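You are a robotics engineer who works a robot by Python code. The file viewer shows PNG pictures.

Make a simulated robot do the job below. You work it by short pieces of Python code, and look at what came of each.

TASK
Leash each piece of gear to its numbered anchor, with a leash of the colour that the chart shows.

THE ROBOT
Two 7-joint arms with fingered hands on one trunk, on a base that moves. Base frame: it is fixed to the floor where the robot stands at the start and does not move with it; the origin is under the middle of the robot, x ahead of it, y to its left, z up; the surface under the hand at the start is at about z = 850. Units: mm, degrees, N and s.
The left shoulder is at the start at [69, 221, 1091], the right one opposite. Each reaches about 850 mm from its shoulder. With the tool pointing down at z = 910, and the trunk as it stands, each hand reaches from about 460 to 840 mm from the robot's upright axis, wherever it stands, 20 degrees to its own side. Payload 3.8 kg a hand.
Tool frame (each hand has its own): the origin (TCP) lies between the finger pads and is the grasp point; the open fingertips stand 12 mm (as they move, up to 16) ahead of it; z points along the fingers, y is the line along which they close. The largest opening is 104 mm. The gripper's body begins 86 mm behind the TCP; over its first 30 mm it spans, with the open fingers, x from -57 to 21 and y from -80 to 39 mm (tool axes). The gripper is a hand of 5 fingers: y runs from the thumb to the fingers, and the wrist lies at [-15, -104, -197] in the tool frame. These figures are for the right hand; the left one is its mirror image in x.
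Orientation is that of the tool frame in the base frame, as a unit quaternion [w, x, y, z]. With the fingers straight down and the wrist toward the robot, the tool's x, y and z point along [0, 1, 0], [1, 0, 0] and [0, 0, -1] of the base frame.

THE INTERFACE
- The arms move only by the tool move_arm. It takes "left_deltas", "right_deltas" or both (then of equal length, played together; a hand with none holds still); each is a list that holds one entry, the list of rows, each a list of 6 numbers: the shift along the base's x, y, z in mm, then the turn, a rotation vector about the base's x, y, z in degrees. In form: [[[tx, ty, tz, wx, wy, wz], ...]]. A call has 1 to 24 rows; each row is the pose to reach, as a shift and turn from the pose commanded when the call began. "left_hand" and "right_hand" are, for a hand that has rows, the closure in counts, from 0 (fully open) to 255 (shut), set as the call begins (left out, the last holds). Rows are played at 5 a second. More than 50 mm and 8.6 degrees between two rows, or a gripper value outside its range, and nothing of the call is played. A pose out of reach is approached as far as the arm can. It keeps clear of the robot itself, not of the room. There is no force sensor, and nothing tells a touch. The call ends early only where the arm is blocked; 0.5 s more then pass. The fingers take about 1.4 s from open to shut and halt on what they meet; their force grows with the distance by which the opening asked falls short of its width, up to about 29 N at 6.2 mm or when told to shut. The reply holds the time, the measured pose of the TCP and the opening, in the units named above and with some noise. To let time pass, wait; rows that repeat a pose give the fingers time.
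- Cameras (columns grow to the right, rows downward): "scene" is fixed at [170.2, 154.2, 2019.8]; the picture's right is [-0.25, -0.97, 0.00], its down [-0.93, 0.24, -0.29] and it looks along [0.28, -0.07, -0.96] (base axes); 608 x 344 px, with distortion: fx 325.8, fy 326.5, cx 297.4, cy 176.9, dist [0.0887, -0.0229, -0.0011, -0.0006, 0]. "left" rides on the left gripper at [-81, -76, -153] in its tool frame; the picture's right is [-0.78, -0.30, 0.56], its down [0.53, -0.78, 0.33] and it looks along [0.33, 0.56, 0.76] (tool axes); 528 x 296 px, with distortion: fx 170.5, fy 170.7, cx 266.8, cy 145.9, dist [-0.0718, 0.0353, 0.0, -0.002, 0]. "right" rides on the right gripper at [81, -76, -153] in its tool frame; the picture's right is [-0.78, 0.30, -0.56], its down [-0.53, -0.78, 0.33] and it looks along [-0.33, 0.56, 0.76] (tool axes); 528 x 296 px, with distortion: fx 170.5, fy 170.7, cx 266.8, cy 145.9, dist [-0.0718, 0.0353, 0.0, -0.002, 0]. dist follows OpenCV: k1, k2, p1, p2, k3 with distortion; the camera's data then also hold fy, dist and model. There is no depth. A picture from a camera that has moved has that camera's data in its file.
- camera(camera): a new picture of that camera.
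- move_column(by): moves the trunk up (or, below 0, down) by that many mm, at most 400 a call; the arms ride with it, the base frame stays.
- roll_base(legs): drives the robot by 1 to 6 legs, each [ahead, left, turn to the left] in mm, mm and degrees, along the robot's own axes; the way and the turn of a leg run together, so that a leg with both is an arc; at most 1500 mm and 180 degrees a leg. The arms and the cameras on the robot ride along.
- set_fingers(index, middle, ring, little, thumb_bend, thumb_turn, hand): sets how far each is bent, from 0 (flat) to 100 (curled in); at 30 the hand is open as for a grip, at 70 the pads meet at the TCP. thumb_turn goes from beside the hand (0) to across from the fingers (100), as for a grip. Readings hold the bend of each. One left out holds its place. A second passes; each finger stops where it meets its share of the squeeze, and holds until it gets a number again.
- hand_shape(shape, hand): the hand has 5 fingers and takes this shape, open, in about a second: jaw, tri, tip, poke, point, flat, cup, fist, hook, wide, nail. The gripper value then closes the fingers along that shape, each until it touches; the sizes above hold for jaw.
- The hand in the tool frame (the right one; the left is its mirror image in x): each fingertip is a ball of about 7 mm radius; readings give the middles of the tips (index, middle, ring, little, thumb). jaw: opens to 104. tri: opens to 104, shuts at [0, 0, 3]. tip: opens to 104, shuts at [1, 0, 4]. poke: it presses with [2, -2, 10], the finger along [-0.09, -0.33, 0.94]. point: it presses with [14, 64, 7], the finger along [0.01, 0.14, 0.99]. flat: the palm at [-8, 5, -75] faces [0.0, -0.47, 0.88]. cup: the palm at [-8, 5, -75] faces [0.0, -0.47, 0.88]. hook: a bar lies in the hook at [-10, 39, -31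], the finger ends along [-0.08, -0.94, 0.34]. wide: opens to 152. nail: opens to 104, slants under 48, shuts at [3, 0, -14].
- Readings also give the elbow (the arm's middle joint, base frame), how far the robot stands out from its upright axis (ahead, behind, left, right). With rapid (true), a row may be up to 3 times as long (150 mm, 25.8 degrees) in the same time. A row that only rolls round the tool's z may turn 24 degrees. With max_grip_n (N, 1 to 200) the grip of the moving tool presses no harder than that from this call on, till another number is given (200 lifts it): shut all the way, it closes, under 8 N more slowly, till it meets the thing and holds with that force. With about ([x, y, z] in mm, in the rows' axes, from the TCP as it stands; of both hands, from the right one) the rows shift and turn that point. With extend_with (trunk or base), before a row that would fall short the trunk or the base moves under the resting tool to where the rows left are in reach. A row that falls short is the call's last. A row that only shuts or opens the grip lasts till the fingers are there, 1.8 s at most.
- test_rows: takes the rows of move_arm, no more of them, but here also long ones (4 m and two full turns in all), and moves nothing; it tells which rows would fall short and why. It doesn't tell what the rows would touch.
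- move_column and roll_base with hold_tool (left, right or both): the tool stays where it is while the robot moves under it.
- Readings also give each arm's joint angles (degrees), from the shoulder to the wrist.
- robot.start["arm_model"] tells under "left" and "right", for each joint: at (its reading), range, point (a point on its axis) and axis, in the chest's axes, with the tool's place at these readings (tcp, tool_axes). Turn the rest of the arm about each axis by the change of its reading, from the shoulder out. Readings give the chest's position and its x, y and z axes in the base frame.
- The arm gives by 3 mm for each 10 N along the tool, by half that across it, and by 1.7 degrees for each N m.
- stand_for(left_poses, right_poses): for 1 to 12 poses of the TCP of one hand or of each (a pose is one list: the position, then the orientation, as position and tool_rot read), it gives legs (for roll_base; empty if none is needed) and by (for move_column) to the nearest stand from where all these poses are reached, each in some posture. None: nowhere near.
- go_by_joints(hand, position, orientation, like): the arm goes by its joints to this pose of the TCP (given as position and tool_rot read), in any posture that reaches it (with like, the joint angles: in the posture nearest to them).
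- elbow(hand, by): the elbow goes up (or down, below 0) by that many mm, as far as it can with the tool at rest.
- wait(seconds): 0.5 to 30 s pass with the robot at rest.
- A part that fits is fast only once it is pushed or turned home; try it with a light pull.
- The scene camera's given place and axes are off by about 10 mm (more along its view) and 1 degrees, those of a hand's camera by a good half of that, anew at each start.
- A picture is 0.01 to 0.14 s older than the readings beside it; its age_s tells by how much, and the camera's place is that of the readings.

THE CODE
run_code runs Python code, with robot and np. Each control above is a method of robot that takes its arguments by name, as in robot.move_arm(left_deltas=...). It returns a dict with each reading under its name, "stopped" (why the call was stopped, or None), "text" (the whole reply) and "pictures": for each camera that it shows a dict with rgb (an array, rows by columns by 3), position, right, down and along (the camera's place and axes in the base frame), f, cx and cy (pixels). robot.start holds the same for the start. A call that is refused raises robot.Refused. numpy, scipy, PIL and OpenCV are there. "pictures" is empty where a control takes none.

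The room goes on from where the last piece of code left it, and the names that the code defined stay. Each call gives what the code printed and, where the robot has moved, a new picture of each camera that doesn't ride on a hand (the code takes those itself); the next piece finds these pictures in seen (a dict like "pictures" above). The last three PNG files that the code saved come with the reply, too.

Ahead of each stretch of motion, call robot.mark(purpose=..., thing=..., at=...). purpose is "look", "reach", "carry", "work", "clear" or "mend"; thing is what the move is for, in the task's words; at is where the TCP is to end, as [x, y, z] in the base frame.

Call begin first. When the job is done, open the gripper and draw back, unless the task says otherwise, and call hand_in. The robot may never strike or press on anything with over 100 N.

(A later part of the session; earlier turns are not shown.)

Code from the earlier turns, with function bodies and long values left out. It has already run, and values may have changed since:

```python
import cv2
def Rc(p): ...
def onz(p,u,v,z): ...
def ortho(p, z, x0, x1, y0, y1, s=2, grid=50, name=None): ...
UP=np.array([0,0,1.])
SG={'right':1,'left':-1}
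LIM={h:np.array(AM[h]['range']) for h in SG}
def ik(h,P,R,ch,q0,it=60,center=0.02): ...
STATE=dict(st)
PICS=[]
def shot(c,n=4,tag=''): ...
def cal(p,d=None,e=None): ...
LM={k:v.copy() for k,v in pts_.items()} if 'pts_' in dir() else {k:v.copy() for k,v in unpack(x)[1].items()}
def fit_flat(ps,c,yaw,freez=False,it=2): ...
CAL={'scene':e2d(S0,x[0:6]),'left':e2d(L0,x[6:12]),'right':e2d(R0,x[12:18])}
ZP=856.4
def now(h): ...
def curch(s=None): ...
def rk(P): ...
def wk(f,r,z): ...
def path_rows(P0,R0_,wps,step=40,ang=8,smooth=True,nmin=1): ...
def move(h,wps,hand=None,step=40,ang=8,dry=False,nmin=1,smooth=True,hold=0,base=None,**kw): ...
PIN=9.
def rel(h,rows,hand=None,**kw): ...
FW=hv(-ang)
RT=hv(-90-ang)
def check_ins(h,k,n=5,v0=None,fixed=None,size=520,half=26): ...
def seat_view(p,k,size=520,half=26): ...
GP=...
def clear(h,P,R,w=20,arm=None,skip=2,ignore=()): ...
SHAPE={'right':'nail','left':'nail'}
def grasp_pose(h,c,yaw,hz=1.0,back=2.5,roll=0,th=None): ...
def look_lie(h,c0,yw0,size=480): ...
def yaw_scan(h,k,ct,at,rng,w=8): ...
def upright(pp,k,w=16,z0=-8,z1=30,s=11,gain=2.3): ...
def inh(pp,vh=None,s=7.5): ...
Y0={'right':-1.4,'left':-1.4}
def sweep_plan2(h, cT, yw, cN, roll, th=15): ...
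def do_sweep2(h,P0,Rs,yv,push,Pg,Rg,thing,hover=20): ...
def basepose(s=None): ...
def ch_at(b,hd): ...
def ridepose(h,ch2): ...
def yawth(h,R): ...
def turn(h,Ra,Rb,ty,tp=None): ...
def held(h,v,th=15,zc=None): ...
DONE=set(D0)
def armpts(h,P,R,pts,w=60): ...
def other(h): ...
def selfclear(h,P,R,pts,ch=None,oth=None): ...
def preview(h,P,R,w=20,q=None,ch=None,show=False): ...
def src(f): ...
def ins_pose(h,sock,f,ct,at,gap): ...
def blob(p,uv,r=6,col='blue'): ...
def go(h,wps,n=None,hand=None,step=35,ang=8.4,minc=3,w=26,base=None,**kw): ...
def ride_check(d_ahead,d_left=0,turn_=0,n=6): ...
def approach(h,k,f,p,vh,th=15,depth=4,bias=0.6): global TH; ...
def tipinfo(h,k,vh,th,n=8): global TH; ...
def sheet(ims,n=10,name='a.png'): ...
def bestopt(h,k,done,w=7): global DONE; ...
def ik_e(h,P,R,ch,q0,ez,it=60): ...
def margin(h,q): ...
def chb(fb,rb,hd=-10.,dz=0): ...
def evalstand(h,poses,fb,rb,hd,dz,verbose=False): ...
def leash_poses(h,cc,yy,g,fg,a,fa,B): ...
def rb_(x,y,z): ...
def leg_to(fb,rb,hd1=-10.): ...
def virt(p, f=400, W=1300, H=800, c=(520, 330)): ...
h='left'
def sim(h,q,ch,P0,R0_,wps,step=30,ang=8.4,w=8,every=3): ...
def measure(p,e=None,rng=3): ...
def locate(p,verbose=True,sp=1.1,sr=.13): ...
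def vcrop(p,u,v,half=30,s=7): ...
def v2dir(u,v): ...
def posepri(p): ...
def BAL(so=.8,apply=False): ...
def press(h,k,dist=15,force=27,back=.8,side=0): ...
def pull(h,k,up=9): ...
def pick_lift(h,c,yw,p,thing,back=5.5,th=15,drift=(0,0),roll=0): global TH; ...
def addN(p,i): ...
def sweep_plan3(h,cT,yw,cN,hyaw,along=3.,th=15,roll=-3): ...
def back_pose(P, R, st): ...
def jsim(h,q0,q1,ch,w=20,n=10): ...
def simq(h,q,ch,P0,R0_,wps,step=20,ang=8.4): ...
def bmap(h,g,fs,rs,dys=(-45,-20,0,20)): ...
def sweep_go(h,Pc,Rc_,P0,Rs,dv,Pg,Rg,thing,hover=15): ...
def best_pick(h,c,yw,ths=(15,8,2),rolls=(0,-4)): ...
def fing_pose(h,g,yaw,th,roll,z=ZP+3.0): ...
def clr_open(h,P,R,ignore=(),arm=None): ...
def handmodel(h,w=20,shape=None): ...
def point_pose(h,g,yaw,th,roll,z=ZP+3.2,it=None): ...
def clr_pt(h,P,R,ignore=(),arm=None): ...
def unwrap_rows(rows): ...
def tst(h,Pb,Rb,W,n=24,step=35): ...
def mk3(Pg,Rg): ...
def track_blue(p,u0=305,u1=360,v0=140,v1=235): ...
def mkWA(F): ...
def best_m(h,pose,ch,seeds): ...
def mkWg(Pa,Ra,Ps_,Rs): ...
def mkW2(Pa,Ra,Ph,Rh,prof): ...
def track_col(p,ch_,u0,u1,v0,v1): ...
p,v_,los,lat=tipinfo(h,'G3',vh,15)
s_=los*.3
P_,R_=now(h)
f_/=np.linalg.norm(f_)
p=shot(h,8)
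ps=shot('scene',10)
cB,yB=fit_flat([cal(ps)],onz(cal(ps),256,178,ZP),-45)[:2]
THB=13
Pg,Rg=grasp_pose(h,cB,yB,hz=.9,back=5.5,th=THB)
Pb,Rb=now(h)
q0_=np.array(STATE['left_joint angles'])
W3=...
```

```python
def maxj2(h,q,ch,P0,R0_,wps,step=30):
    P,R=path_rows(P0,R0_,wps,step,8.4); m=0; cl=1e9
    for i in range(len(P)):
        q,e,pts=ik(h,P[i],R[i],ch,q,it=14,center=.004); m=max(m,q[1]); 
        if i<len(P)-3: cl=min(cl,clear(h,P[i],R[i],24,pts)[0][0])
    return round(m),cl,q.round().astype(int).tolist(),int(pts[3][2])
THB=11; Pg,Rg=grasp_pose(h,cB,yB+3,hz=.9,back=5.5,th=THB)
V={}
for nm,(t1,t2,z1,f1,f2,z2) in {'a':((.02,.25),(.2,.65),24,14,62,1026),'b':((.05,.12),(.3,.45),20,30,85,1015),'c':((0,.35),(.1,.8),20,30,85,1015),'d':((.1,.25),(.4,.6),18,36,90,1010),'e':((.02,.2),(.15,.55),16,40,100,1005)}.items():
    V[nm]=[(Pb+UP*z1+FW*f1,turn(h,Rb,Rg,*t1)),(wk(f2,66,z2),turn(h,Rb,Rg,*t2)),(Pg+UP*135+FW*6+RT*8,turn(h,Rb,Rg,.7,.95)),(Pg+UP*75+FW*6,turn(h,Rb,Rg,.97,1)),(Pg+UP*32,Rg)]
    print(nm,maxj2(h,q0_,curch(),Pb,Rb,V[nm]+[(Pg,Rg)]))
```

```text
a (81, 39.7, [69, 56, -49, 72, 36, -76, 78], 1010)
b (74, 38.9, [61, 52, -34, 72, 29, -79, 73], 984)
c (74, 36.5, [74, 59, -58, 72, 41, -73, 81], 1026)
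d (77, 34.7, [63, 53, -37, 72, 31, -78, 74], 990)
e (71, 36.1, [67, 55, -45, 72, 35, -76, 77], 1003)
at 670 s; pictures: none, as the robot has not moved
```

```python
robot.mark(purpose='reach',thing='free plug of the green leash',at=Pg.round(0).tolist())
W3=V['e'][:-1]+[(Pg+UP*40,Rg)]
r=go(h,W3,hand=200,step=30)
p,c,yw,im=look_lie(h,cB,yB); print(np.round(rk(c))); sheet([im,cv2.resize(p['rgb'],None,fx=1.6,fy=1.6)],2)
Pg,Rg=grasp_pose(h,c,yw+2,hz=.9,back=5.5,th=THB); Pn,Rn=now(h); print(preview(h,np.array([Pg+UP*14,Pg]),np.array([Rg,Rg]),w=24,show=True))
```

```text
preview 22 (28.7, 'plugG1', 44) 21 0.0 [ 71.  56. -45.  73.  36. -81.  75.]
left at [539.1 237.5 881.6] err [-0.1 -2.2 -1.1] [ 0.2 -0.4 -0.4] w 21.8 q [62, 51, -29, 74, 27, -83, 69] elbow [121.6, 240.5, 988.9] t 674.4
lie [547.  233.4 856.6] -36.9 was [543.4 236.2 856.6] -38.7
[116.  26.]
0 [543. 237. 857.] [ 62.  49. -31.  71.  26. -81.  71.] 0.0 [(13.1, 'table', 15), (16.2, 'plugG2', 45)] [122. 236. 983.]
1 [543. 237. 843.] [ 61.  49. -32.  70.  26. -80.  72.] 0.0 [(-0.9, 'table', 15), (9.3, 'plugG2', 45)] [120. 236. 979.]
(((-0.9, 'table', 15), 1), np.float64(0.0), array([ 61.,  49., -32.,  70.,  26., -80.,  72.]))
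at 674 s; pictures: scene, a.png
```

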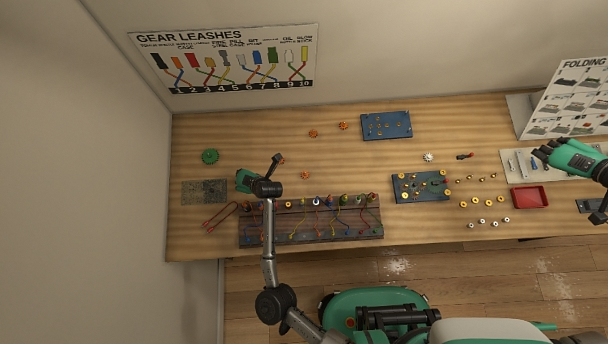

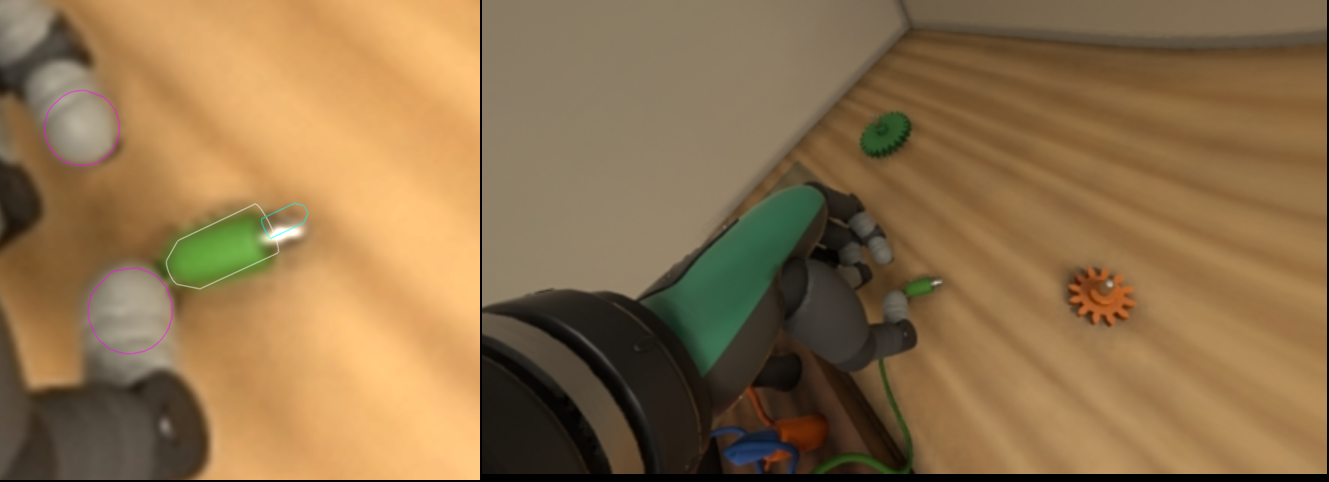

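```python
THB=12
Pg,Rg=grasp_pose(h,c+[-.8,-.3,0],-43,hz=.9,back=5.5,th=THB); print(clear(h,Pg,Rg,24,ignore=('table',)))
r=go(h,[(Pg+UP*14,Rg)],step=10,ang=4,w=24)
p,c,yw,im=look_lie(h,c,-44); sheet([im,ortho(cal(p),ZP,510,580,200,270,s=7,grid=10)])
```

```text
[(6.2, 'plugG2', 45), (14.7, 'plugG3', 55), (16.3, 'G1', 44)]
preview 3 (13.1, 'table', 15) 2 0.0 [ 60.  52. -30.  73.  32. -76.  65.]
left at [543.1 235.3 856.8] err [ 0.3 -1.5  0.1] [-0.   0.2  0.3] w 21.8 q [59, 51, -28, 72, 30, -77, 64] elbow [113.8, 246.7, 983.3] t 675.5
lie [546.9 231.4 856.6] -48.5 was [547.  233.4 856.6] -44
at 676 s; pictures: scene, a.png
```

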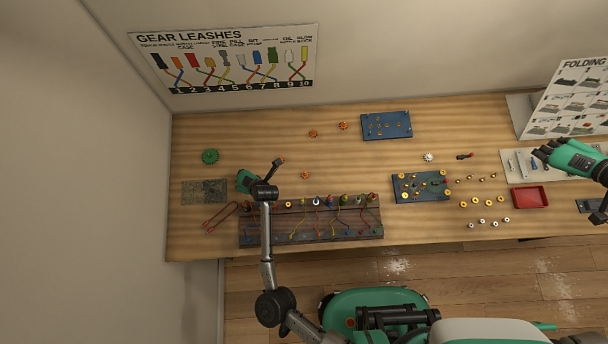

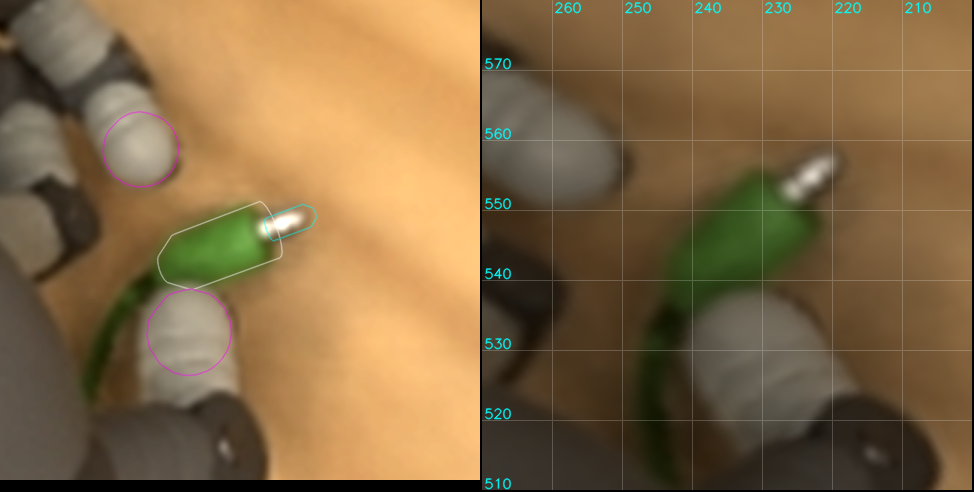

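```python
print(clear(h,*grasp_pose(h,c,-46,hz=.9,back=6.4,th=THB),24,ignore=('table',)))
p,vh=pick_lift(h,c,-46,p,'free plug of the green leash',back=6.4,th=THB,drift=(0,-8))
```

```text
[(7.3, 'plugG2', 45), (16.0, 'plugG3', 55), (16.0, 'G1', 45)]
left at [541.7 238.2 841.5] err [-1.4  2.2 -1.2] [-0.1 -0.1 -0.1] w 21.9 q [57, 52, -28, 72, 32, -73, 61] t 676.5
["left joints allow a turn about the tool's z of: [90.0, -60.0]"]
left at [541.6 238.4 841.7] moved [-0.   0.2  0.2] [ 0. -0.  0.] w 9.9 tips [-3.1, 9.7, -13.0] [-2.1, -13.5, -14.8] t 677.2
left at [543.3 229.3 887.1] moved [ 1.6 -9.2 45.4] [-0.   0.1 -0.1] w 7.1 tips [-4.5, 9.1, -14.0] [-2.6, -13.4, -14.3] t 678.8
in hand [-8.  -1.4 -2. ] [ -7.9  -1.4 -12.6]
at 679 s; pictures: scene, a.png
```

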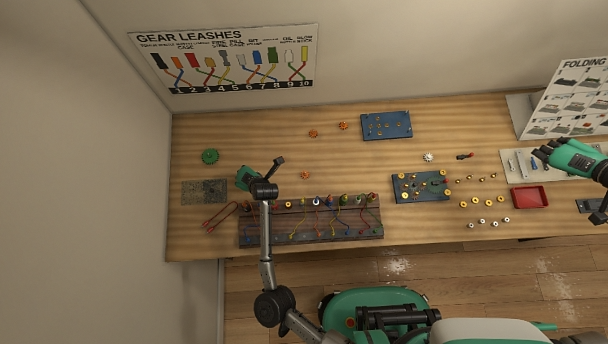

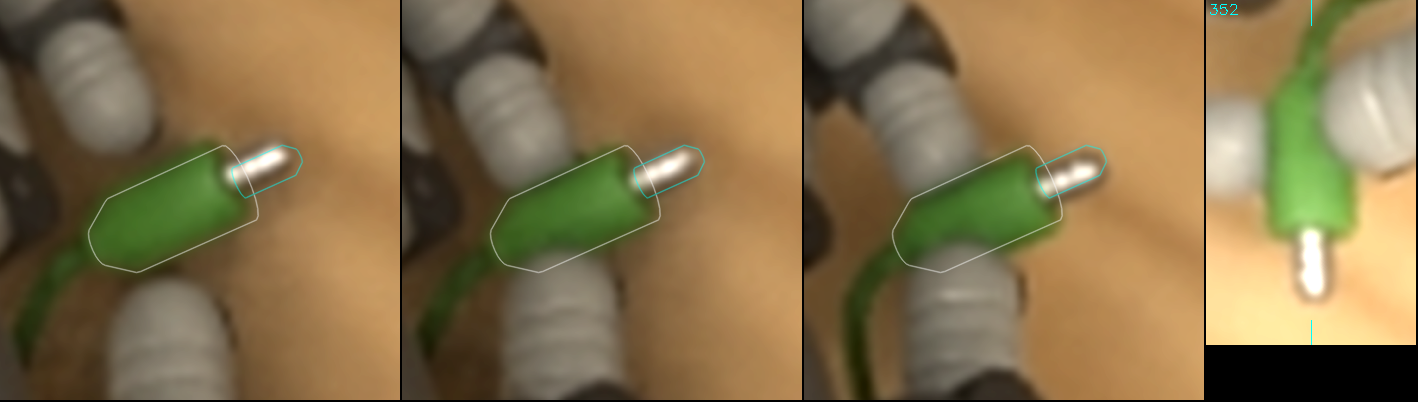

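```python
THB=13; vh=np.array([-8,-1.4,-2.8]); ct,at=held(h,vh,THB)
P_,R_=now(h); q0_=np.array(STATE['left_joint angles']); ch=curch()
print(yaw_scan(h,'A5',ct,at,(-16,-13,-10,-7,-4,-1),w=5))
def mkWA(F):
  Ph,Rh=ins_pose(h,LM['A5'],F,ct,at,PIN+36)
  return [(wk(116,46,940),turn(h,R_,Rh,.08,.03)),(wk(112,74,1000),turn(h,R_,Rh,.35,.12)),(wk(92,98,1052),turn(h,R_,Rh,.65,.3)),(wk(50,112,1076),turn(h,R_,Rh,.88,.52)),
     (wk(-10,122,1076),turn(h,R_,Rh,.97,.74)),(wk(-68,150,1045),turn(h,R_,Rh,1,.92)),(wk(-100,182,995),Rh),(Ph+UP*18,Rh),(Ph,Rh)]
for F in (-10,):
  W=mkWA(F); Ph,Rh=W[-1]; We=W+[(Ph-UP*50,Rh)]
  _=sim(h,q0_,ch,P_,R_,We,step=22,every=2); print(tst(h,P_,R_,We))
```

```text
[(-16, [(1.0, 'plugA4'), (5.8, 'plugA6')]), (-13, [(2.7, 'plugA4'), (4.5, 'plugA6')]), (-10, [(3.0, 'plugA4'), (3.4, 'plugA6')]), (-7, [(2.6, 'plugA6'), (3.5, 'plugA4')]), (-4, [(2.1, 'plugA6'), (4.2, 'plugA4')]), (-1, [(1.9, 'plugA6'), (5.1, 'plugA4')])]
0 [544. 223. 908.] [ 64.  52. -28.  74.  35. -80.  55.] 0.0 el [-307.   90.] 998 [(47.7, 'plugG1', 44), (58.6, 'plugG3', 54)] 322
2 [543. 211. 946.] [ 70.  53. -30.  73.  41. -81.  43.] 0.0 el [-300.   88.] 1016 [(75.6, 'plugG3', 18), (77.5, 'G3', 15)] 322
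4 [539. 200. 972.] [ 75.  54. -32.  72.  50. -80.  25.] 0.0 el [-298.   85.] 1032 [(79.8, 'plugG3', 15), (84.5, 'G3', 15)] 322
6 [535. 188. 997.] [ 81.  53. -34.  68.  58. -82.   6.] 0.0 el [-290.   87.] 1048 [(87.7, 'plugG3', 15), (98.6, 'G3', 15)] 322
8 [ 527.  180. 1018.] [ 83.  55. -36.  69.  65. -82. -10.] 0.0 el [-293.   83.] 1058 [(94.7, 'plugG3', 15), (108.0, 'plugG2', 15)] 322
10 [ 518.  173. 1037.] [ 86.  56. -38.  69.  72. -83. -26.] 0.0 el [-295.   80.] 1067 [(105.3, 'plugG3', 15), (119.9, 'plugG2', 15)] 322
12 [ 506.  167. 1054.] [ 87.  58. -39.  71.  79. -84. -41.] 0.0 el [-303.   74.] 1074 [(115.5, 'plugG3', 15), (131.0, 'plugG2', 15)] 322
14 [ 487.  164. 1065.] [ 83.  64. -36.  79.  89. -80. -55.] 0.0 el [-331.   56.] 1071 [(118.2, 'plugG3', 15), (134.3, 'plugG2', 15)] 322
16 [ 466.  161. 1075.] [ 78.  70. -33.  84.  99. -78. -71.] 0.0 el [-360.   42.] 1070 [(122.3, 'plugG3', 15), (134.6, 'plugG5', 3)] 322
18 [ 425.  162. 1076.] [ 57.  93. -27.  99. 125. -56. -93.] 0.0 el [-457.   20.] 1113 [(117.5, 'plugG3', 15), (124.2, 'plugG5', 3)] 322
20 [ 384.  156. 1065.] [  76.  108.  -57.  112.  148.  -42. -120.] 0.0 el [-527.   27.] 1136 [(112.5, 'plugG3', 15), (116.3, 'plugG5', 3)] 322
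22 [ 347.  145. 1045.] [ 105.  115.  -87.  122.  149.  -38. -135.] 0.0 el [-573.   36.] 1089 [(112.4, 'plugG3', 15), (112.5, 'plugG5', 2)] 322
24 [ 321.  129. 1014.] [ 123.  124. -107.  130.  140.  -37. -138.] 0.0 el [-601.   55.] 1034 [(96.9, 'plugA4', 15), (107.0, 'plugA6', 6)] 322
26 [309. 114. 978.] [ 133.  131. -121.  133.  133.  -36. -142.] 0.0 el [-614.   76.] 991 [(59.9, 'plugA4', 15), (67.2, 'plugA6', 5)] 322
28 [309. 108. 935.] [ 138.  134. -132.  131.  130.  -36. -147.] 0.0 el [-614.   87.] 968 [(20.2, 'plugA4', 15), (26.2, 'plugA6', 5)] 322
30 [309. 108. 891.] [ 142.  138. -140.  127.  128.  -38. -154.] 0.0 el [-614.  102.] 945 [(-0.5, 'rail', 15), (1.3, 'plugA6', 27)] 322
every row is in reach
at 679 s; pictures: scene
```

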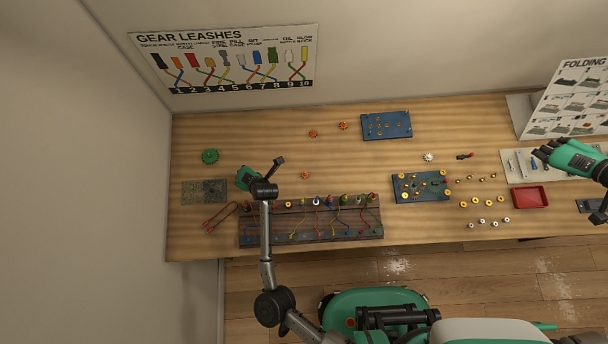

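```python
robot.mark(purpose='carry',thing='green leash plug to anchor 5',at=Ph.round(0).tolist())
r=go(h,W,step=22,ang=7.5,w=7)
TH=THB
p,c_,a_,v_,im=check_ins(h,'A5',v0=vh,size=500,half=34)
sheet([im,cv2.resize(p['rgb'],None,fx=1.7,fy=1.7,interpolation=cv2.INTER_CUBIC),inh(p)],3,'d.png')
```

```text
preview 31 (25.8, 'plugA4', 15) 30 0.0 [ 137.  133. -130.  132.  130.  -36. -146.]
left at [310.1 108.6 941.2] err [0.7 1.1 0.5] [-0.2 -0.1 -0.2] w 4.8 q [-5, 15, 45, 132, 95, -74, -128] elbow [-126.2, 165.1, 821.4] t 685.7
locate ['N3', 'G4', 'N4', 'G5', 'N5', 'G6', 'N6', 'G7', 'N7', 'G8', 'N8', 'G9', 'G10'] rms 0.34 shift [-2.9  1.2  2.9] prior [-1.7  1.3  0.3] cam shift [-2.67  1.38  2.47 -0.03  0.16  0.09]
A5 fit [-8.6 -3.  -3. ] tip-sock: depth -3.8 left 1.9 up 38.7 lean depth 0.2 left -0.0
at 686 s; pictures: scene, d.png
```

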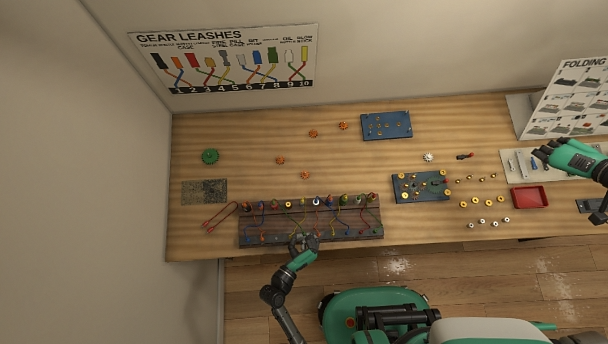

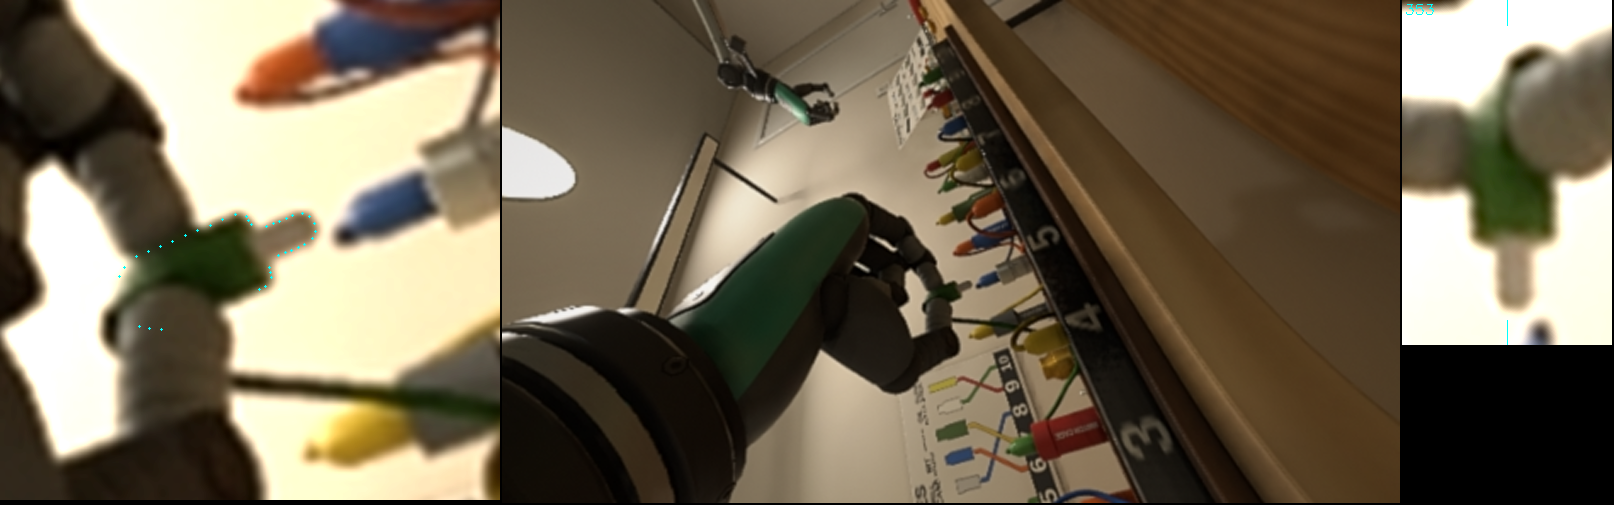

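```python
vh=v_.copy(); ct,at=held(h,vh,THB); print(ct,STATE['left_fingertips'],yaw_scan(h,'A5',ct,at,(-13,-10,-7,-4),w=4))
P_,R_,q=p['loc']; los=(LM['A5']-q['position'])*[1,1,0]; los/=np.linalg.norm(los)
Pi,Ri=ins_pose(h,LM['A5']-los*.2,F,ct,at,PIN+5)
r=move(h,[(Pi+UP*14,Ri),(Pi,Ri)],step=10,ang=3,base=(P_,R_))
p,v_,los,lat=tipinfo(h,'A5',vh,THB)
sheet([inh(PICS[-2]),inh(p),upright(p,'A5',w=16,z0=-8,z1=34,s=16,gain=1.7),upright(p,'A5',w=64,z0=-20,z1=55,s=6,gain=1.7)],10)
```

```text
[ -7.428  -1.814 -10.531] [[-4.8, 9.4, -13.1], [8.1, -2.9, -59.5], [25.2, -3.8, -65.2], [37.7, -6.5, -70.6], [-3.1, -12.3, -15.4]] [(-13, [(3.8, 'plugA4'), (5.6, 'plugA6')]), (-10, [(4.2, 'plugA6'), (4.3, 'plugA4')]), (-7, [(3.1, 'plugA6'), (5.1, 'plugA4')]), (-4, [(2.1, 'plugA6'), (6.0, 'plugA4')])]
left at [308.8 105.5 905.7] err [ 1.9 -2.2 -3.9] [0.1 0.1 0.3] w 4.8 q [-7, 12, 43, 130, 94, -73, -134] t 687.0
["left joints allow a turn about the tool's z of: [70.0, -40.0]"]
locate ['G3', 'N4', 'N5', 'G6', 'N6', 'N7', 'N8', 'G10'] rms 0.27 shift [-1.   1.6  3.1] prior [-0.7  1.8  1.1] cam shift [-0.75  2.    3.15 -0.15  0.09  0.23]
loc [307.8 107.1 908.8] depth 0.8 left -0.3 up 3.8
cam [308.8 105.5 905.7] depth 2.5 left -0.9 up 0.7
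read [308.5 108.5 907.5] depth 0.6 left 1.3 up 2.5
fk [307.  107.8 907.3] depth -0.2 left -0.1 up 2.3
fit [-8.5 -2.9 -2.6] held [ -7.4  -1.8 -10.6] tips [-4.8, 9.4, -13.1] [-3.1, -12.3, -15.4] los [ 0.81 -0.59  0.  ] cam [154. 214. 853.]
at 687 s; pictures: scene, a.png
```

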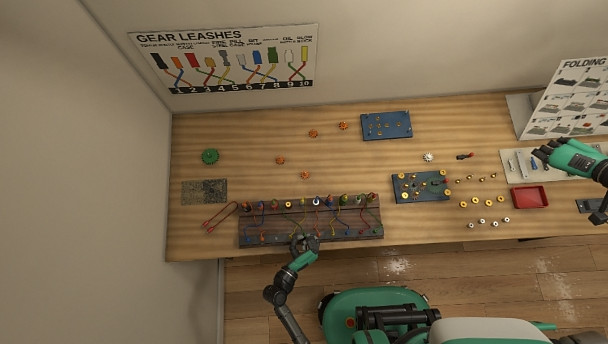

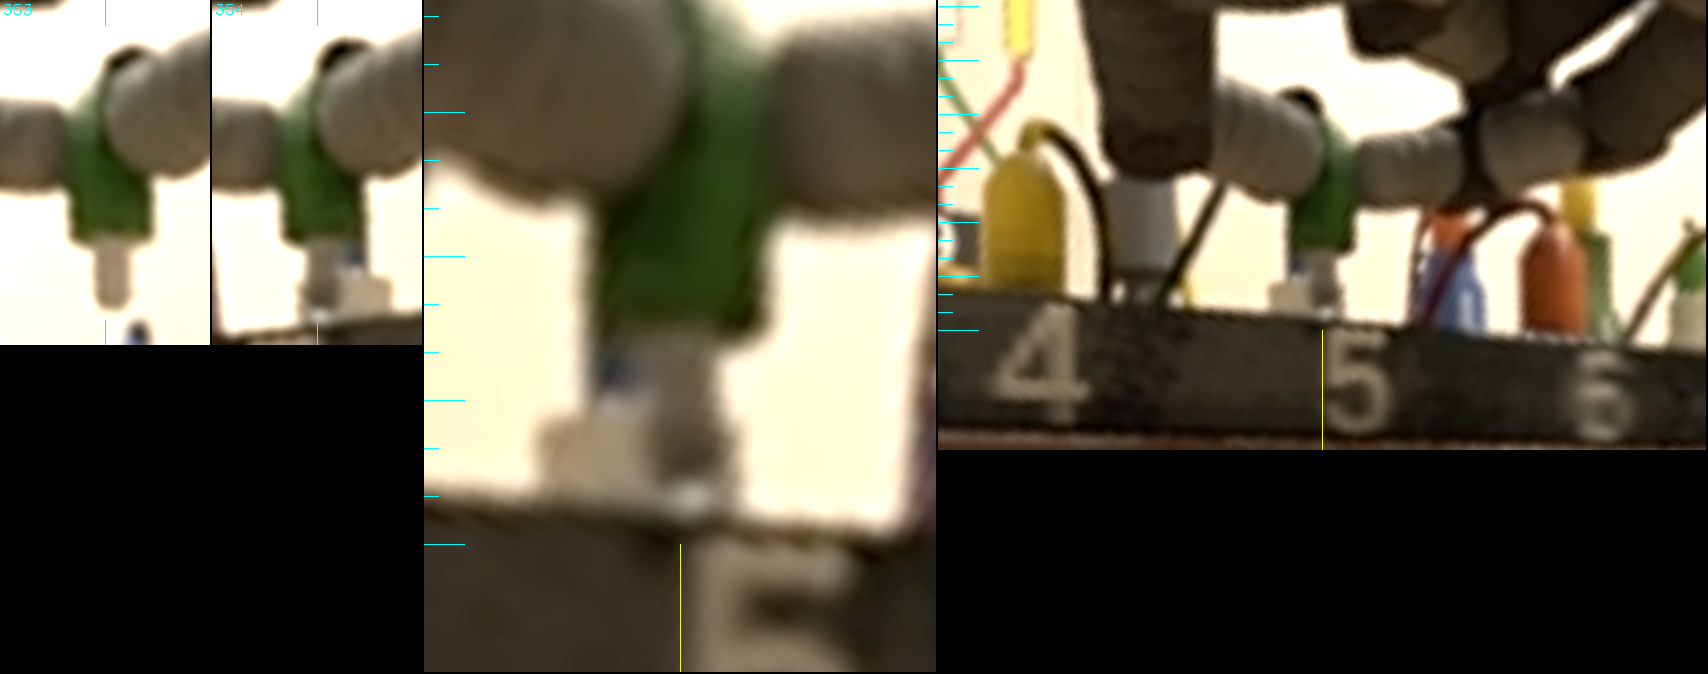

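```python
robot.mark(purpose='work',thing='leash plug into anchor 5',at=[307,107,892])
s_=-los*.6+lat*.2
r=rel(h,[s_-UP*2,s_-UP*3.9,s_-UP*6,s_-UP*8],max_grip_n=12)
p=shot(h,8); print(locate(p)[0].round(1))
sheet([inh(PICS[-2]),inh(p),upright(p,'A5',w=16,z0=-8,z1=34,s=16,gain=2.0)],10)
```

```text
left at [308.5 107.5 900. ] moved [-0.3  2.  -5.7] [-0.1 -0.1 -0. ] w 4.4 tips [-4.3, 8.5, -13.0] [-2.6, -11.9, -14.7] t 688.2
locate ['G3', 'N4', 'N5', 'N6', 'N7', 'G9', 'G10'] rms 0.28 shift [-1.1  0.5  1.7] prior [-0.5  0.4  0.3] cam shift [-0.88  1.02  1.94 -0.18  0.02  0.14]
[307.3 108.  901.7]
at 688 s; pictures: scene, a.png
```

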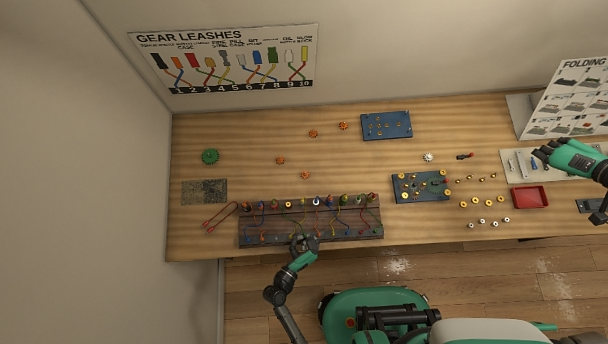

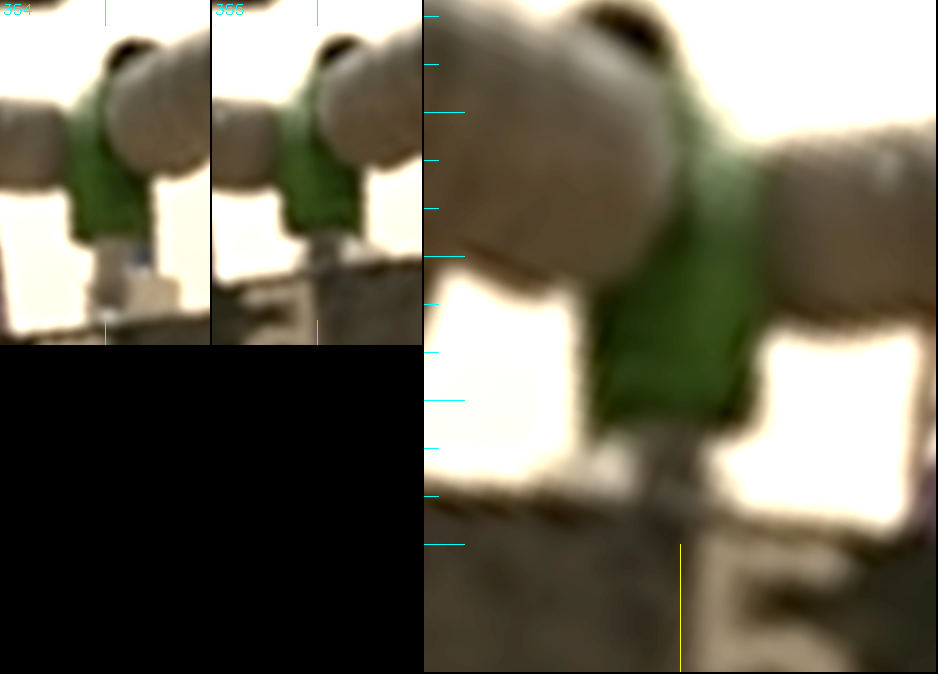

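```python
r=rel(h,[[0,0,0],-UP*2.2-los*.1,-UP*4.4-los*.2,-UP*6.5-los*.2],max_grip_n=27)
p=shot(h,6); print(locate(p)[0].round(1))
sheet([inh(PICS[-2]),inh(p),upright(p,'A5',w=16,z0=-8,z1=34,s=16,gain=2.2)],10)
```

```text
left at [308.7 107.4 896.5] moved [ 0.3 -0.2 -3.5] [ 0.1 -0.1  0. ] w 3.4 tips [-4.3, 8.5, -13.0] [-1.2, -11.0, -13.8] t 689.3
locate ['G3', 'N4', 'N5', 'N6', 'N7', 'N8', 'G9', 'G10'] rms 0.27 shift [-1.6  0.8  1.3] prior [-0.7  0.9  0.4] cam shift [-1.26  1.41  1.48 -0.22  0.07  0.22]
[307.2 108.1 897.8]
at 689 s; pictures: scene, a.png
```

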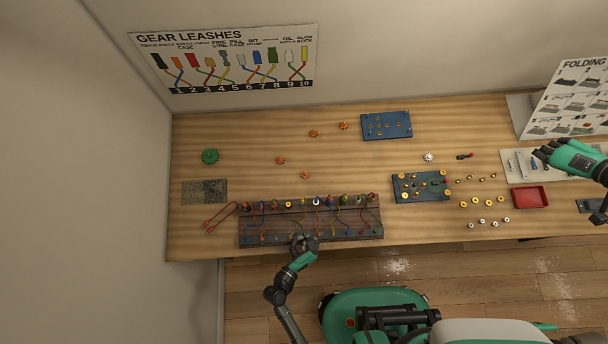

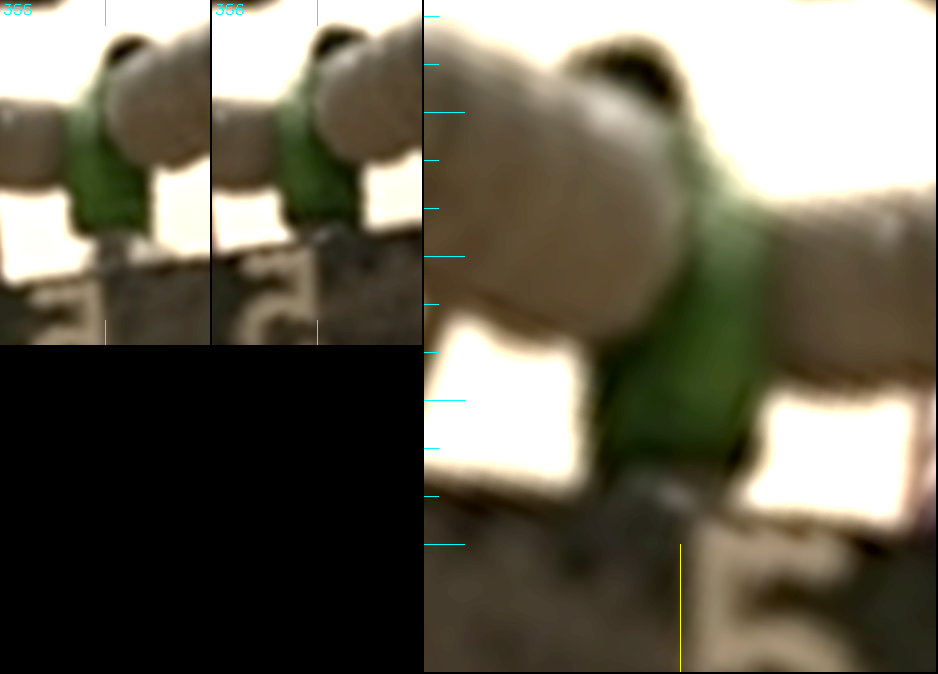

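```python
s_=lat*.2
r=rel(h,[s_*.6-UP*1.5,s_-UP*4,s_-UP*6.5,s_-UP*8.8],max_grip_n=29)
p=shot(h,6); print(locate(p)[0].round(1))
sheet([inh(PICS[-2]),inh(p),upright(p,'A5',w=16,z0=-8,z1=34,s=16,gain=2.2)],10)
```

```text
left at [306.5 107.4 890.5] moved [-2.3  0.2 -6. ] [-0.  -0.2  0.1] w 3.2 tips [-4.3, 8.5, -13.0] [-0.1, -11.4, -15.1] t 690.5
locate ['G3', 'N4', 'N5', 'N6', 'N7', 'G10'] rms 0.28 shift [0.  0.7 1.9] prior [-0.   1.4  0.3] cam shift [ 0.34  1.19  1.87 -0.15  0.11  0.19]
[306.5 108.2 892.4]
at 691 s; pictures: scene, a.png
```

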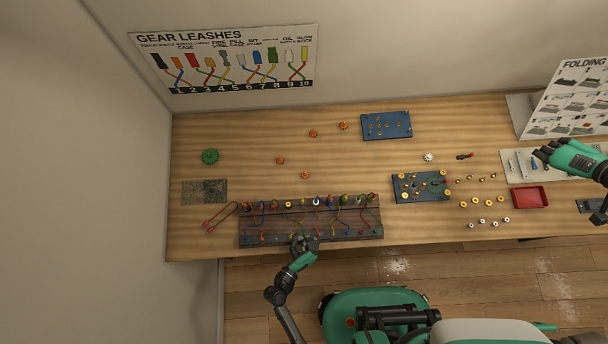

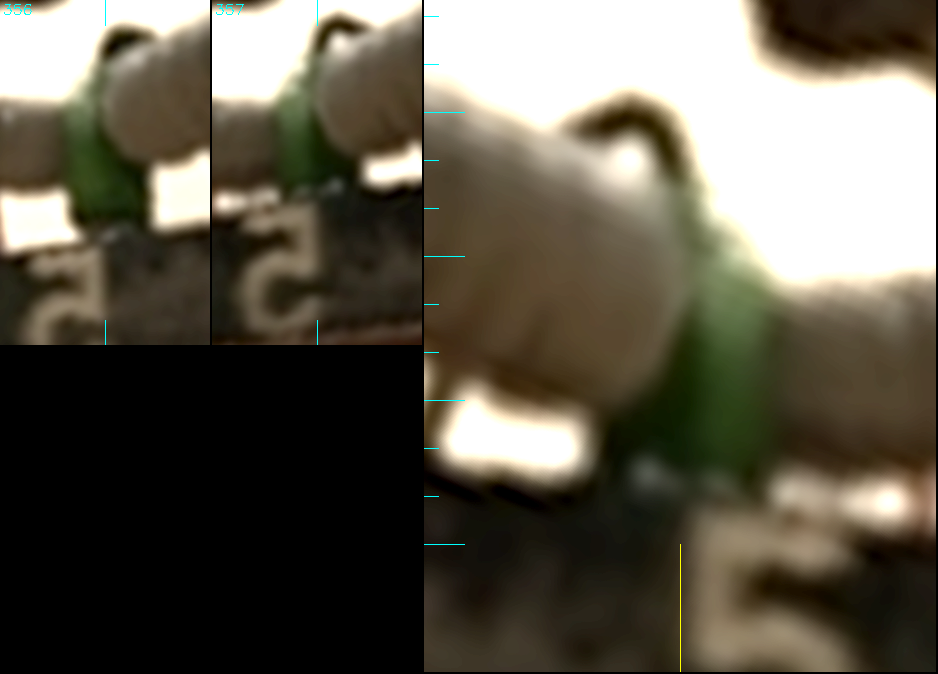

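```python
r=rel(h,[-UP*1.0,-UP*1.0,UP*3,UP*7,UP*10])
p=shot(h,8); print(locate(p)[0].round(1)); sheet([inh(p),upright(p,'A5',w=16,z0=-8,z1=34,s=16,gain=2.2)])
```

```text
left at [308.2 108.2 892.1] moved [1.7 0.7 1.6] [0.5 0.5 0.1] w 3.0 tips [-4.3, 8.5, -13.0] [-1.8, -12.4, -15.2] t 692.0
locate ['G3', 'N4', 'N5', 'N6', 'N7', 'N8', 'G9', 'G10'] rms 0.34 shift [-1.1  0.1  2. ] prior [-1.   0.4  0.8] cam shift [-0.73  0.73  2.27 -0.25  0.07  0.29]
[307.1 108.2 894.1]
at 692 s; pictures: scene, a.png
```

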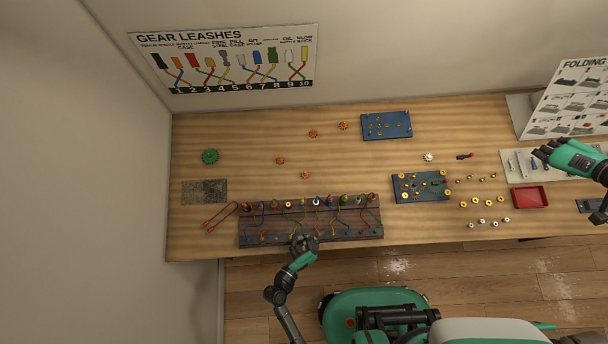

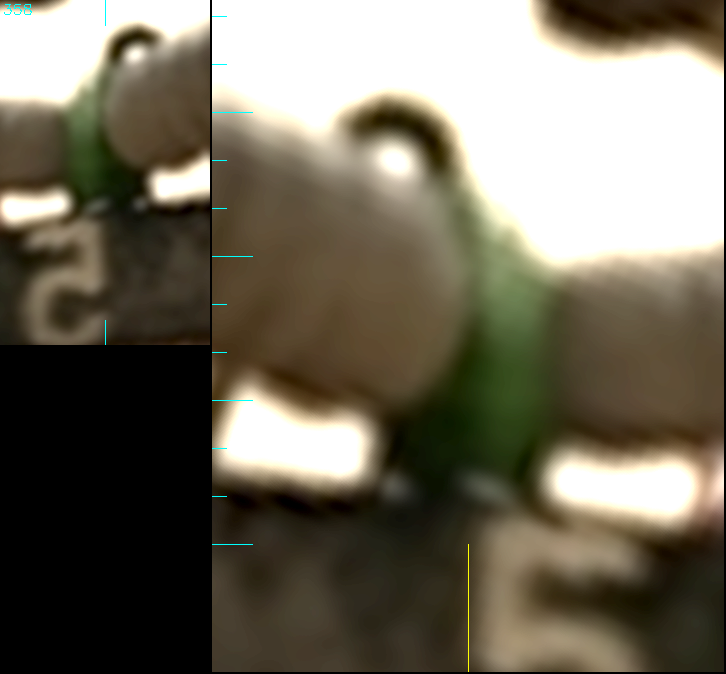

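```python
DONE.add('A5')
P_,R_=now(h); f_=R_[:,2]*[1,1,0]; f_/=np.linalg.norm(f_)
robot.mark(purpose='clear',thing='green leash plug',at=(P_-f_*16+UP*42).round(0).tolist())
r=rel(h,[-UP*1.5,-UP*1.5,-UP*1.3-f_*1,-UP*.5-f_*3,UP*4-f_*8,UP*19-f_*14,UP*42-f_*16],hand=int(round(255*(1-13.5/104))))
p=shot(h,10); locate(p); ps=shot('scene',12)
sheet([upright(p,k,gain=1.8) for k in ('A4','A5','A6','G3','G5')]+[ortho(cal(ps),ZP,200,600,-100,520,s=2)])
print(STATE['left_joint angles'],STATE['left_elbow'])
```

```text
left at [291.9 110.1 935.4] moved [-16.3   1.9  43.4] [-0.2 -0.  -0.2] w 14.6 tips [-3.7, 14.7, -13.9] [-2.3, -14.6, -15.3] t 694.0
locate ['N3', 'G4', 'N4', 'G5', 'N5', 'G6', 'N6', 'G7', 'N7', 'G8', 'N8', 'G9', 'N9', 'G10'] rms 0.33 shift [-0.9  1.6  2. ] prior [0.2 1.1 0.1] cam shift [-0.88  1.64  1.93 -0.01  0.04  0.01]
[-11.4, 16.0, 46.6, 133.8, 98.1, -70.8, -129.8] [-154.4, 174.5, 830.8]
at 694 s; pictures: scene, a.png
```

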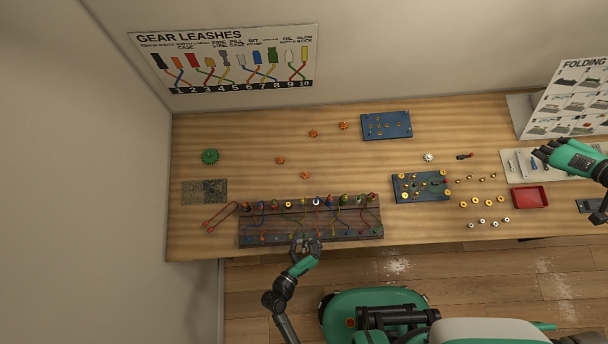

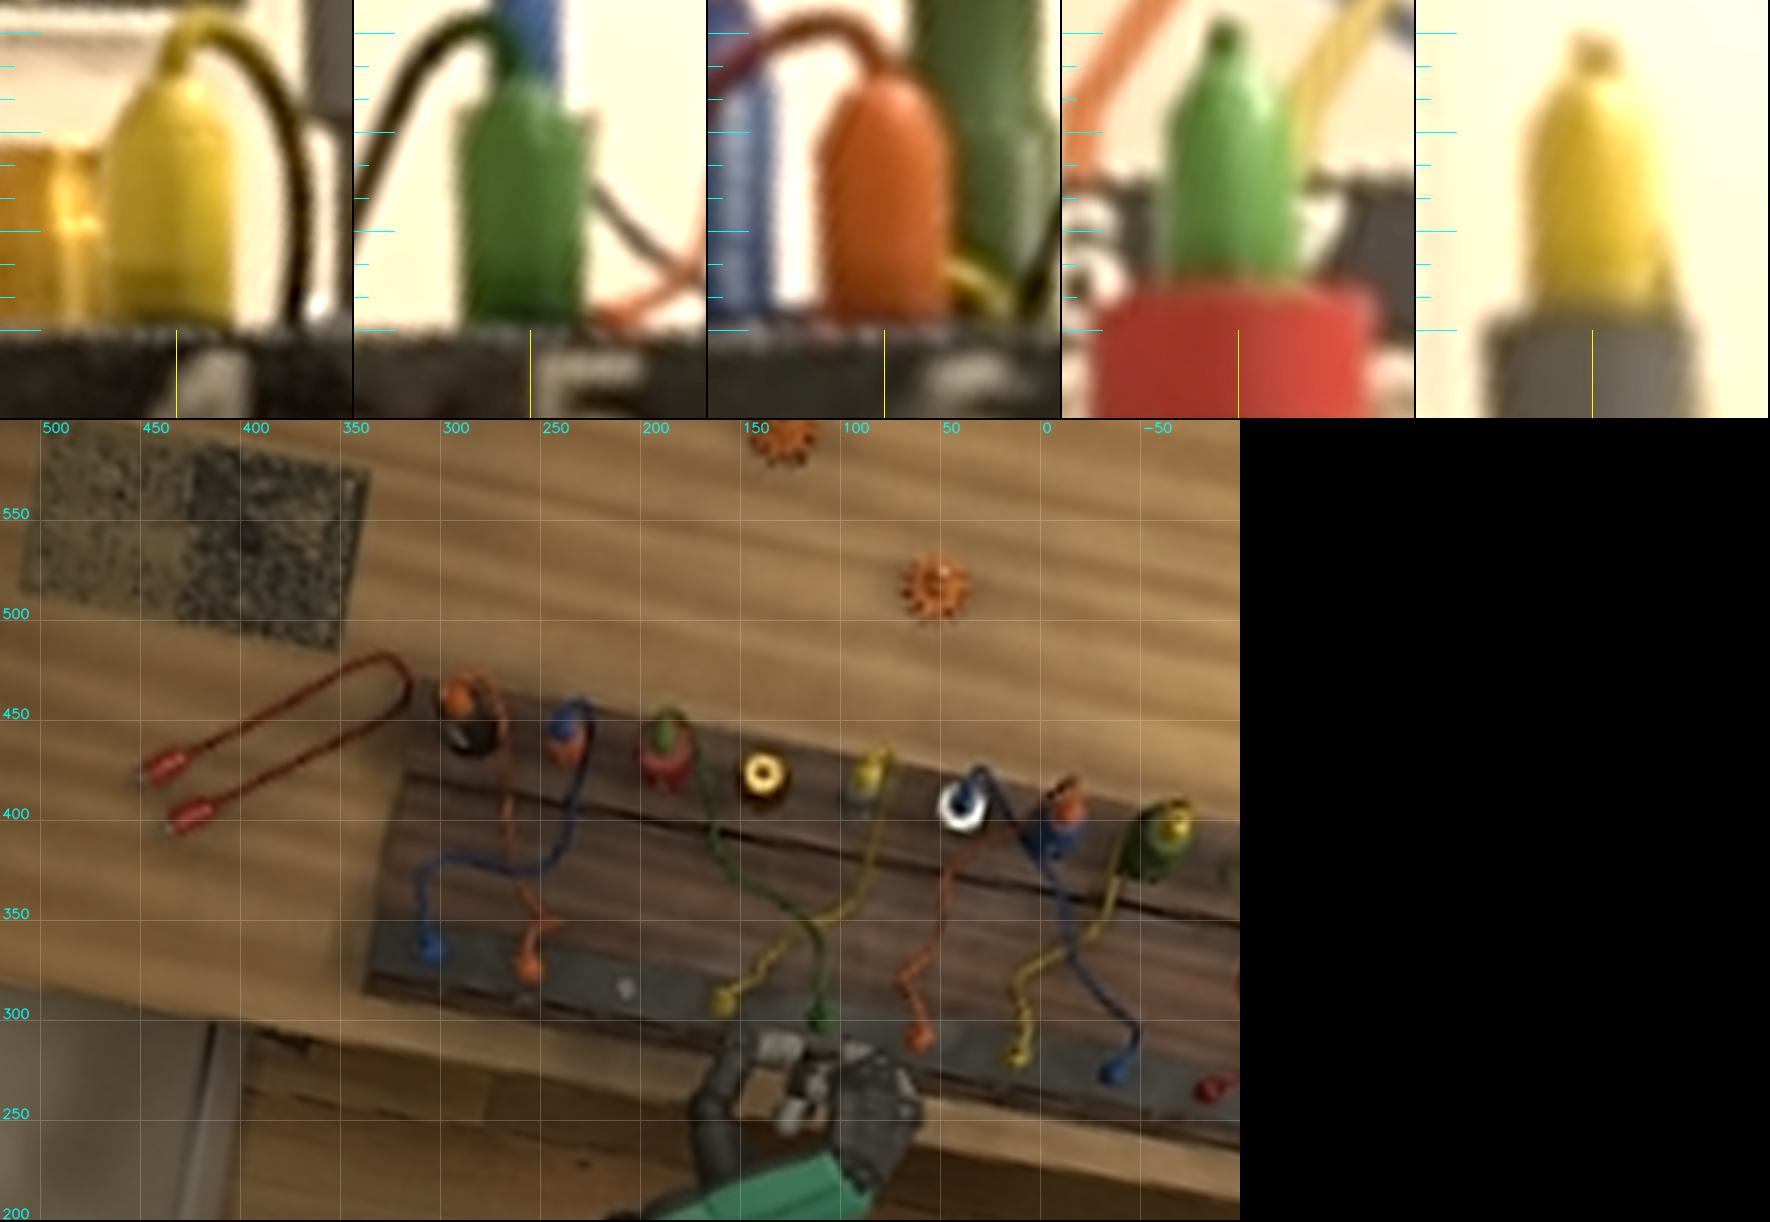

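```python
cs={k:fit_flat([cal(ps)],LM[k],117)[:2] for k in ('r2a','r2b')}; print({k:(v[0].round(1),round(v[1]),np.round(rk(v[0]))) for k,v in cs.items()})
print(Y0,CAL,SHAPE,GP['nail'])
for hh in ('right','left'):
  for k in ('G4','A3'):
    for th in (15,25,32):
      o=[]
      for ang in (-8,0,8):
        ct_,at_=held(hh,[8*SG[hh],-1.3,ang],th,zc=-12.0); 
        old=GP['nail']['th']; sc=yaw_scan(hh,k,ct_,at_,range(-40,41,2),w=4)
        b=max(sc,key=lambda x:x[1][0][0]); o.append((ang,)+b)
      print(hh,k,th,o)
```

```text
{'r2a': (array([427.7, 435. , 856.7]), 120, array([ -38., -150.])), 'r2b': (array([403.7, 422.2, 856.7]), 115, array([ -59., -133.]))}
{'right': -1.4, 'left': -0.9} {'scene': array([ 6.377,  2.34 , 10.774, -0.242,  0.92 ,  0.024]), 'left': array([ 7.1 ,  0.  , -6.1 ,  0.21, -0.06, -0.03]), 'right': array([ 1.679,  1.777,  4.644,  0.182,  0.174, -0.534])} {'right': 'nail', 'left': 'nail'} {'th': 15, 'zc': -12.6, 'tip': array([  2.7,  -0.4, -14.6]), 'x0': 8.5}
right G4 15 [(-8, -20, [(-2.5, 'table'), (-1.6, 'G3')]), (0, -6, [(-1.8, 'G3'), (-1.5, 'G5')]), (8, -2, [(-5.5, 'G3'), (-2.9, 'rail')])]
right G4 25 [(-8, -16, [(-0.3, 'G5'), (-0.2, 'G3')]), (0, -8, [(-1.9, 'plugG3'), (-1.6, 'G5')]), (8, 2, [(-5.4, 'G3'), (-5.3, 'G5')])]
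right G4 32 [(-8, -16, [(-0.6, 'G3'), (-0.5, 'G5')]), (0, -16, [(-1.9, 'G3'), (-1.8, 'plugG3')]), (8, 4, [(-6.1, 'G5'), (-5.9, 'G3')])]
right A3 15 [(-8, -20, [(5.3, 'plugA4'), (5.4, 'plugA2')]), (0, -8, [(3.1, 'plugA4'), (3.5, 'plugA2')]), (8, -2, [(2.0, 'plugA4'), (2.0, 'plugA2')])]
right A3 25 [(-8, -20, [(4.9, 'plugA4'), (5.0, 'plugA2')]), (0, -22, [(2.1, 'plugA2'), (5.8, 'plugA4')]), (8, 0, [(1.1, 'plugA2'), (1.3, 'plugA4')])]
right A3 32 [(-8, -20, [(4.6, 'plugA4'), (5.1, 'plugA2')]), (0, -20, [(2.8, 'plugA2'), (4.8, 'plugA4')]), (8, 40, [(2.2, 'plugA4'), (19.7, 'plugA7')])]
left G4 15 [(-8, 4, [(-1.8, 'G5'), (-1.7, 'table')]), (0, -14, [(-4.1, 'G3'), (-3.4, 'G5')]), (8, -16, [(-4.4, 'G5'), (-4.0, 'G3')])]
left G4 25 [(-8, 2, [(-1.7, 'G5'), (-1.3, 'G3')]), (0, 4, [(-3.9, 'G5'), (-0.3, 'G3')]), (8, -18, [(-5.6, 'G5'), (-5.1, 'G3')])]
left G4 32 [(-8, 0, [(-2.3, 'G3'), (-1.5, 'G5')]), (0, 0, [(-3.6, 'G5'), (-2.1, 'G3')]), (8, 4, [(-5.2, 'G5'), (-2.5, 'plugG5')])]
left A3 15 [(-8, 0, [(5.1, 'plugA4'), (5.5, 'plugA2')]), (0, -12, [(3.2, 'plugA2'), (3.3, 'plugA4')]), (8, -18, [(1.7, 'plugA4'), (2.3, 'plugA2')])]
left A3 25 [(-8, 0, [(4.7, 'plugA4'), (5.1, 'plugA2')]), (0, 0, [(2.3, 'plugA4'), (5.4, 'plugA2')]), (8, -22, [(0.8, 'plugA2'), (1.8, 'plugA4')])]
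left A3 32 [(-8, 0, [(4.8, 'plugA2'), (4.9, 'plugA4')]), (0, -2, [(3.0, 'plugA4'), (4.4, 'plugA2')]), (8, -24, [(1.1, 'plugA2'), (1.2, 'plugA4')])]
at 694 s; pictures: none, as the robot has not moved
```

```python
hr='right'; print(STATE['right_joint angles'],STATE['stands out'],LIM[hr].round().tolist())
THR=19
cT=cs['r2b'][0]; cN=cs['r2a'][0]
P0s,Rs,dvu=sweep_plan3(hr,cT,117,cN,117,along=1.5); cT2=cT+dvu*22; Pg,Rg=grasp_pose(hr,cT2,118,hz=.9,back=5.5,th=THR)
print(clr_open(hr,P0s,Rs,ignore=('table',)),clr_open(hr,P0s+dvu*24,Rs,ignore=('table',)),clear(hr,Pg,Rg,24,ignore=('table',)))
ctr,atr=held(hr,[8,-1.5,-4],THR,zc=-12.)
# seeds from the right arm's own earlier postures
for x in PICS:
    if x['cam']=='right' and x['id']%9==0: print(x['id'],np.round(x['state']['right_joint angles']).astype(int).tolist(),np.round(rk(np.array(x['state']['right_position']))),round(x['state']['right_position'][2]),x['state']['right_elbow'][2])
```

```text
[149.3, 71.3, -111.9, 97.3, 104.8, -62.0, -45.3] [612.0, 366.0, 508.0, 556.0] [[-66.0, 170.0], [-23.0, 147.0], [-147.0, 147.0], [2.0, 144.0], [-164.0, 164.0], [-115.0, 115.0], [-172.0, 172.0]]
[(35.6, 'rail', 17), (40.0, 'board', 15), (49.7, 'shelf', 38)] [(32.3, 'rail', 17), (34.6, 'board', 14), (45.7, 'plugA1', 44)] [(30.1, 'plugA1', 54), (34.0, 'rail', 21), (35.8, 'shelf', 43)]
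9 [84, 13, -62, 50, 55, -53, 47] [186. 378.] 862 1014.1
18 [96, 52, -92, 129, 5, -59, 6] [ 12. 436.] 985 1070.9
27 [89, 52, -93, 127, -8, -57, 15] [ 13. 434.] 947 1043.8
36 [140, 38, -120, 144, 19, -73, 39] [-84. 387.] 1033 1229.1
45 [94, 7, -84, 58, 72, -46, 50] [190. 215.] 883 1055.4
54 [115, 54, -111, 144, 2, -54, 16] [ 14. 383.] 981 1119.5
63 [80, 4, -71, 74, 26, -87, 96] [156. 274.] 844 987.0
81 [95, 37, -89, 134, 6, -73, 4] [ 15. 338.] 998 1060.4
108 [98, -11, -88, 63, 49, -74, 92] [115.  49.] 886 1071.4
117 [121, 22, -74, 70, 89, -82, 9] [146. 297.] 1150 1192.4
126 [77, 48, -84, 137, 3, -44, -7] [ 15. 234.] 938 999.6
135 [106, 4, -105, 74, 75, -108, 163] [ 97. 301.] 843 1105.7
144 [106, 55, -122, 136, -23, -49, 24] [-99. 333.] 900 1087.0
153 [106, 55, -122, 136, -24, -49, 24] [-94. 334.] 900 1088.6
at 694 s; pictures: none, as the robot has not moved
```

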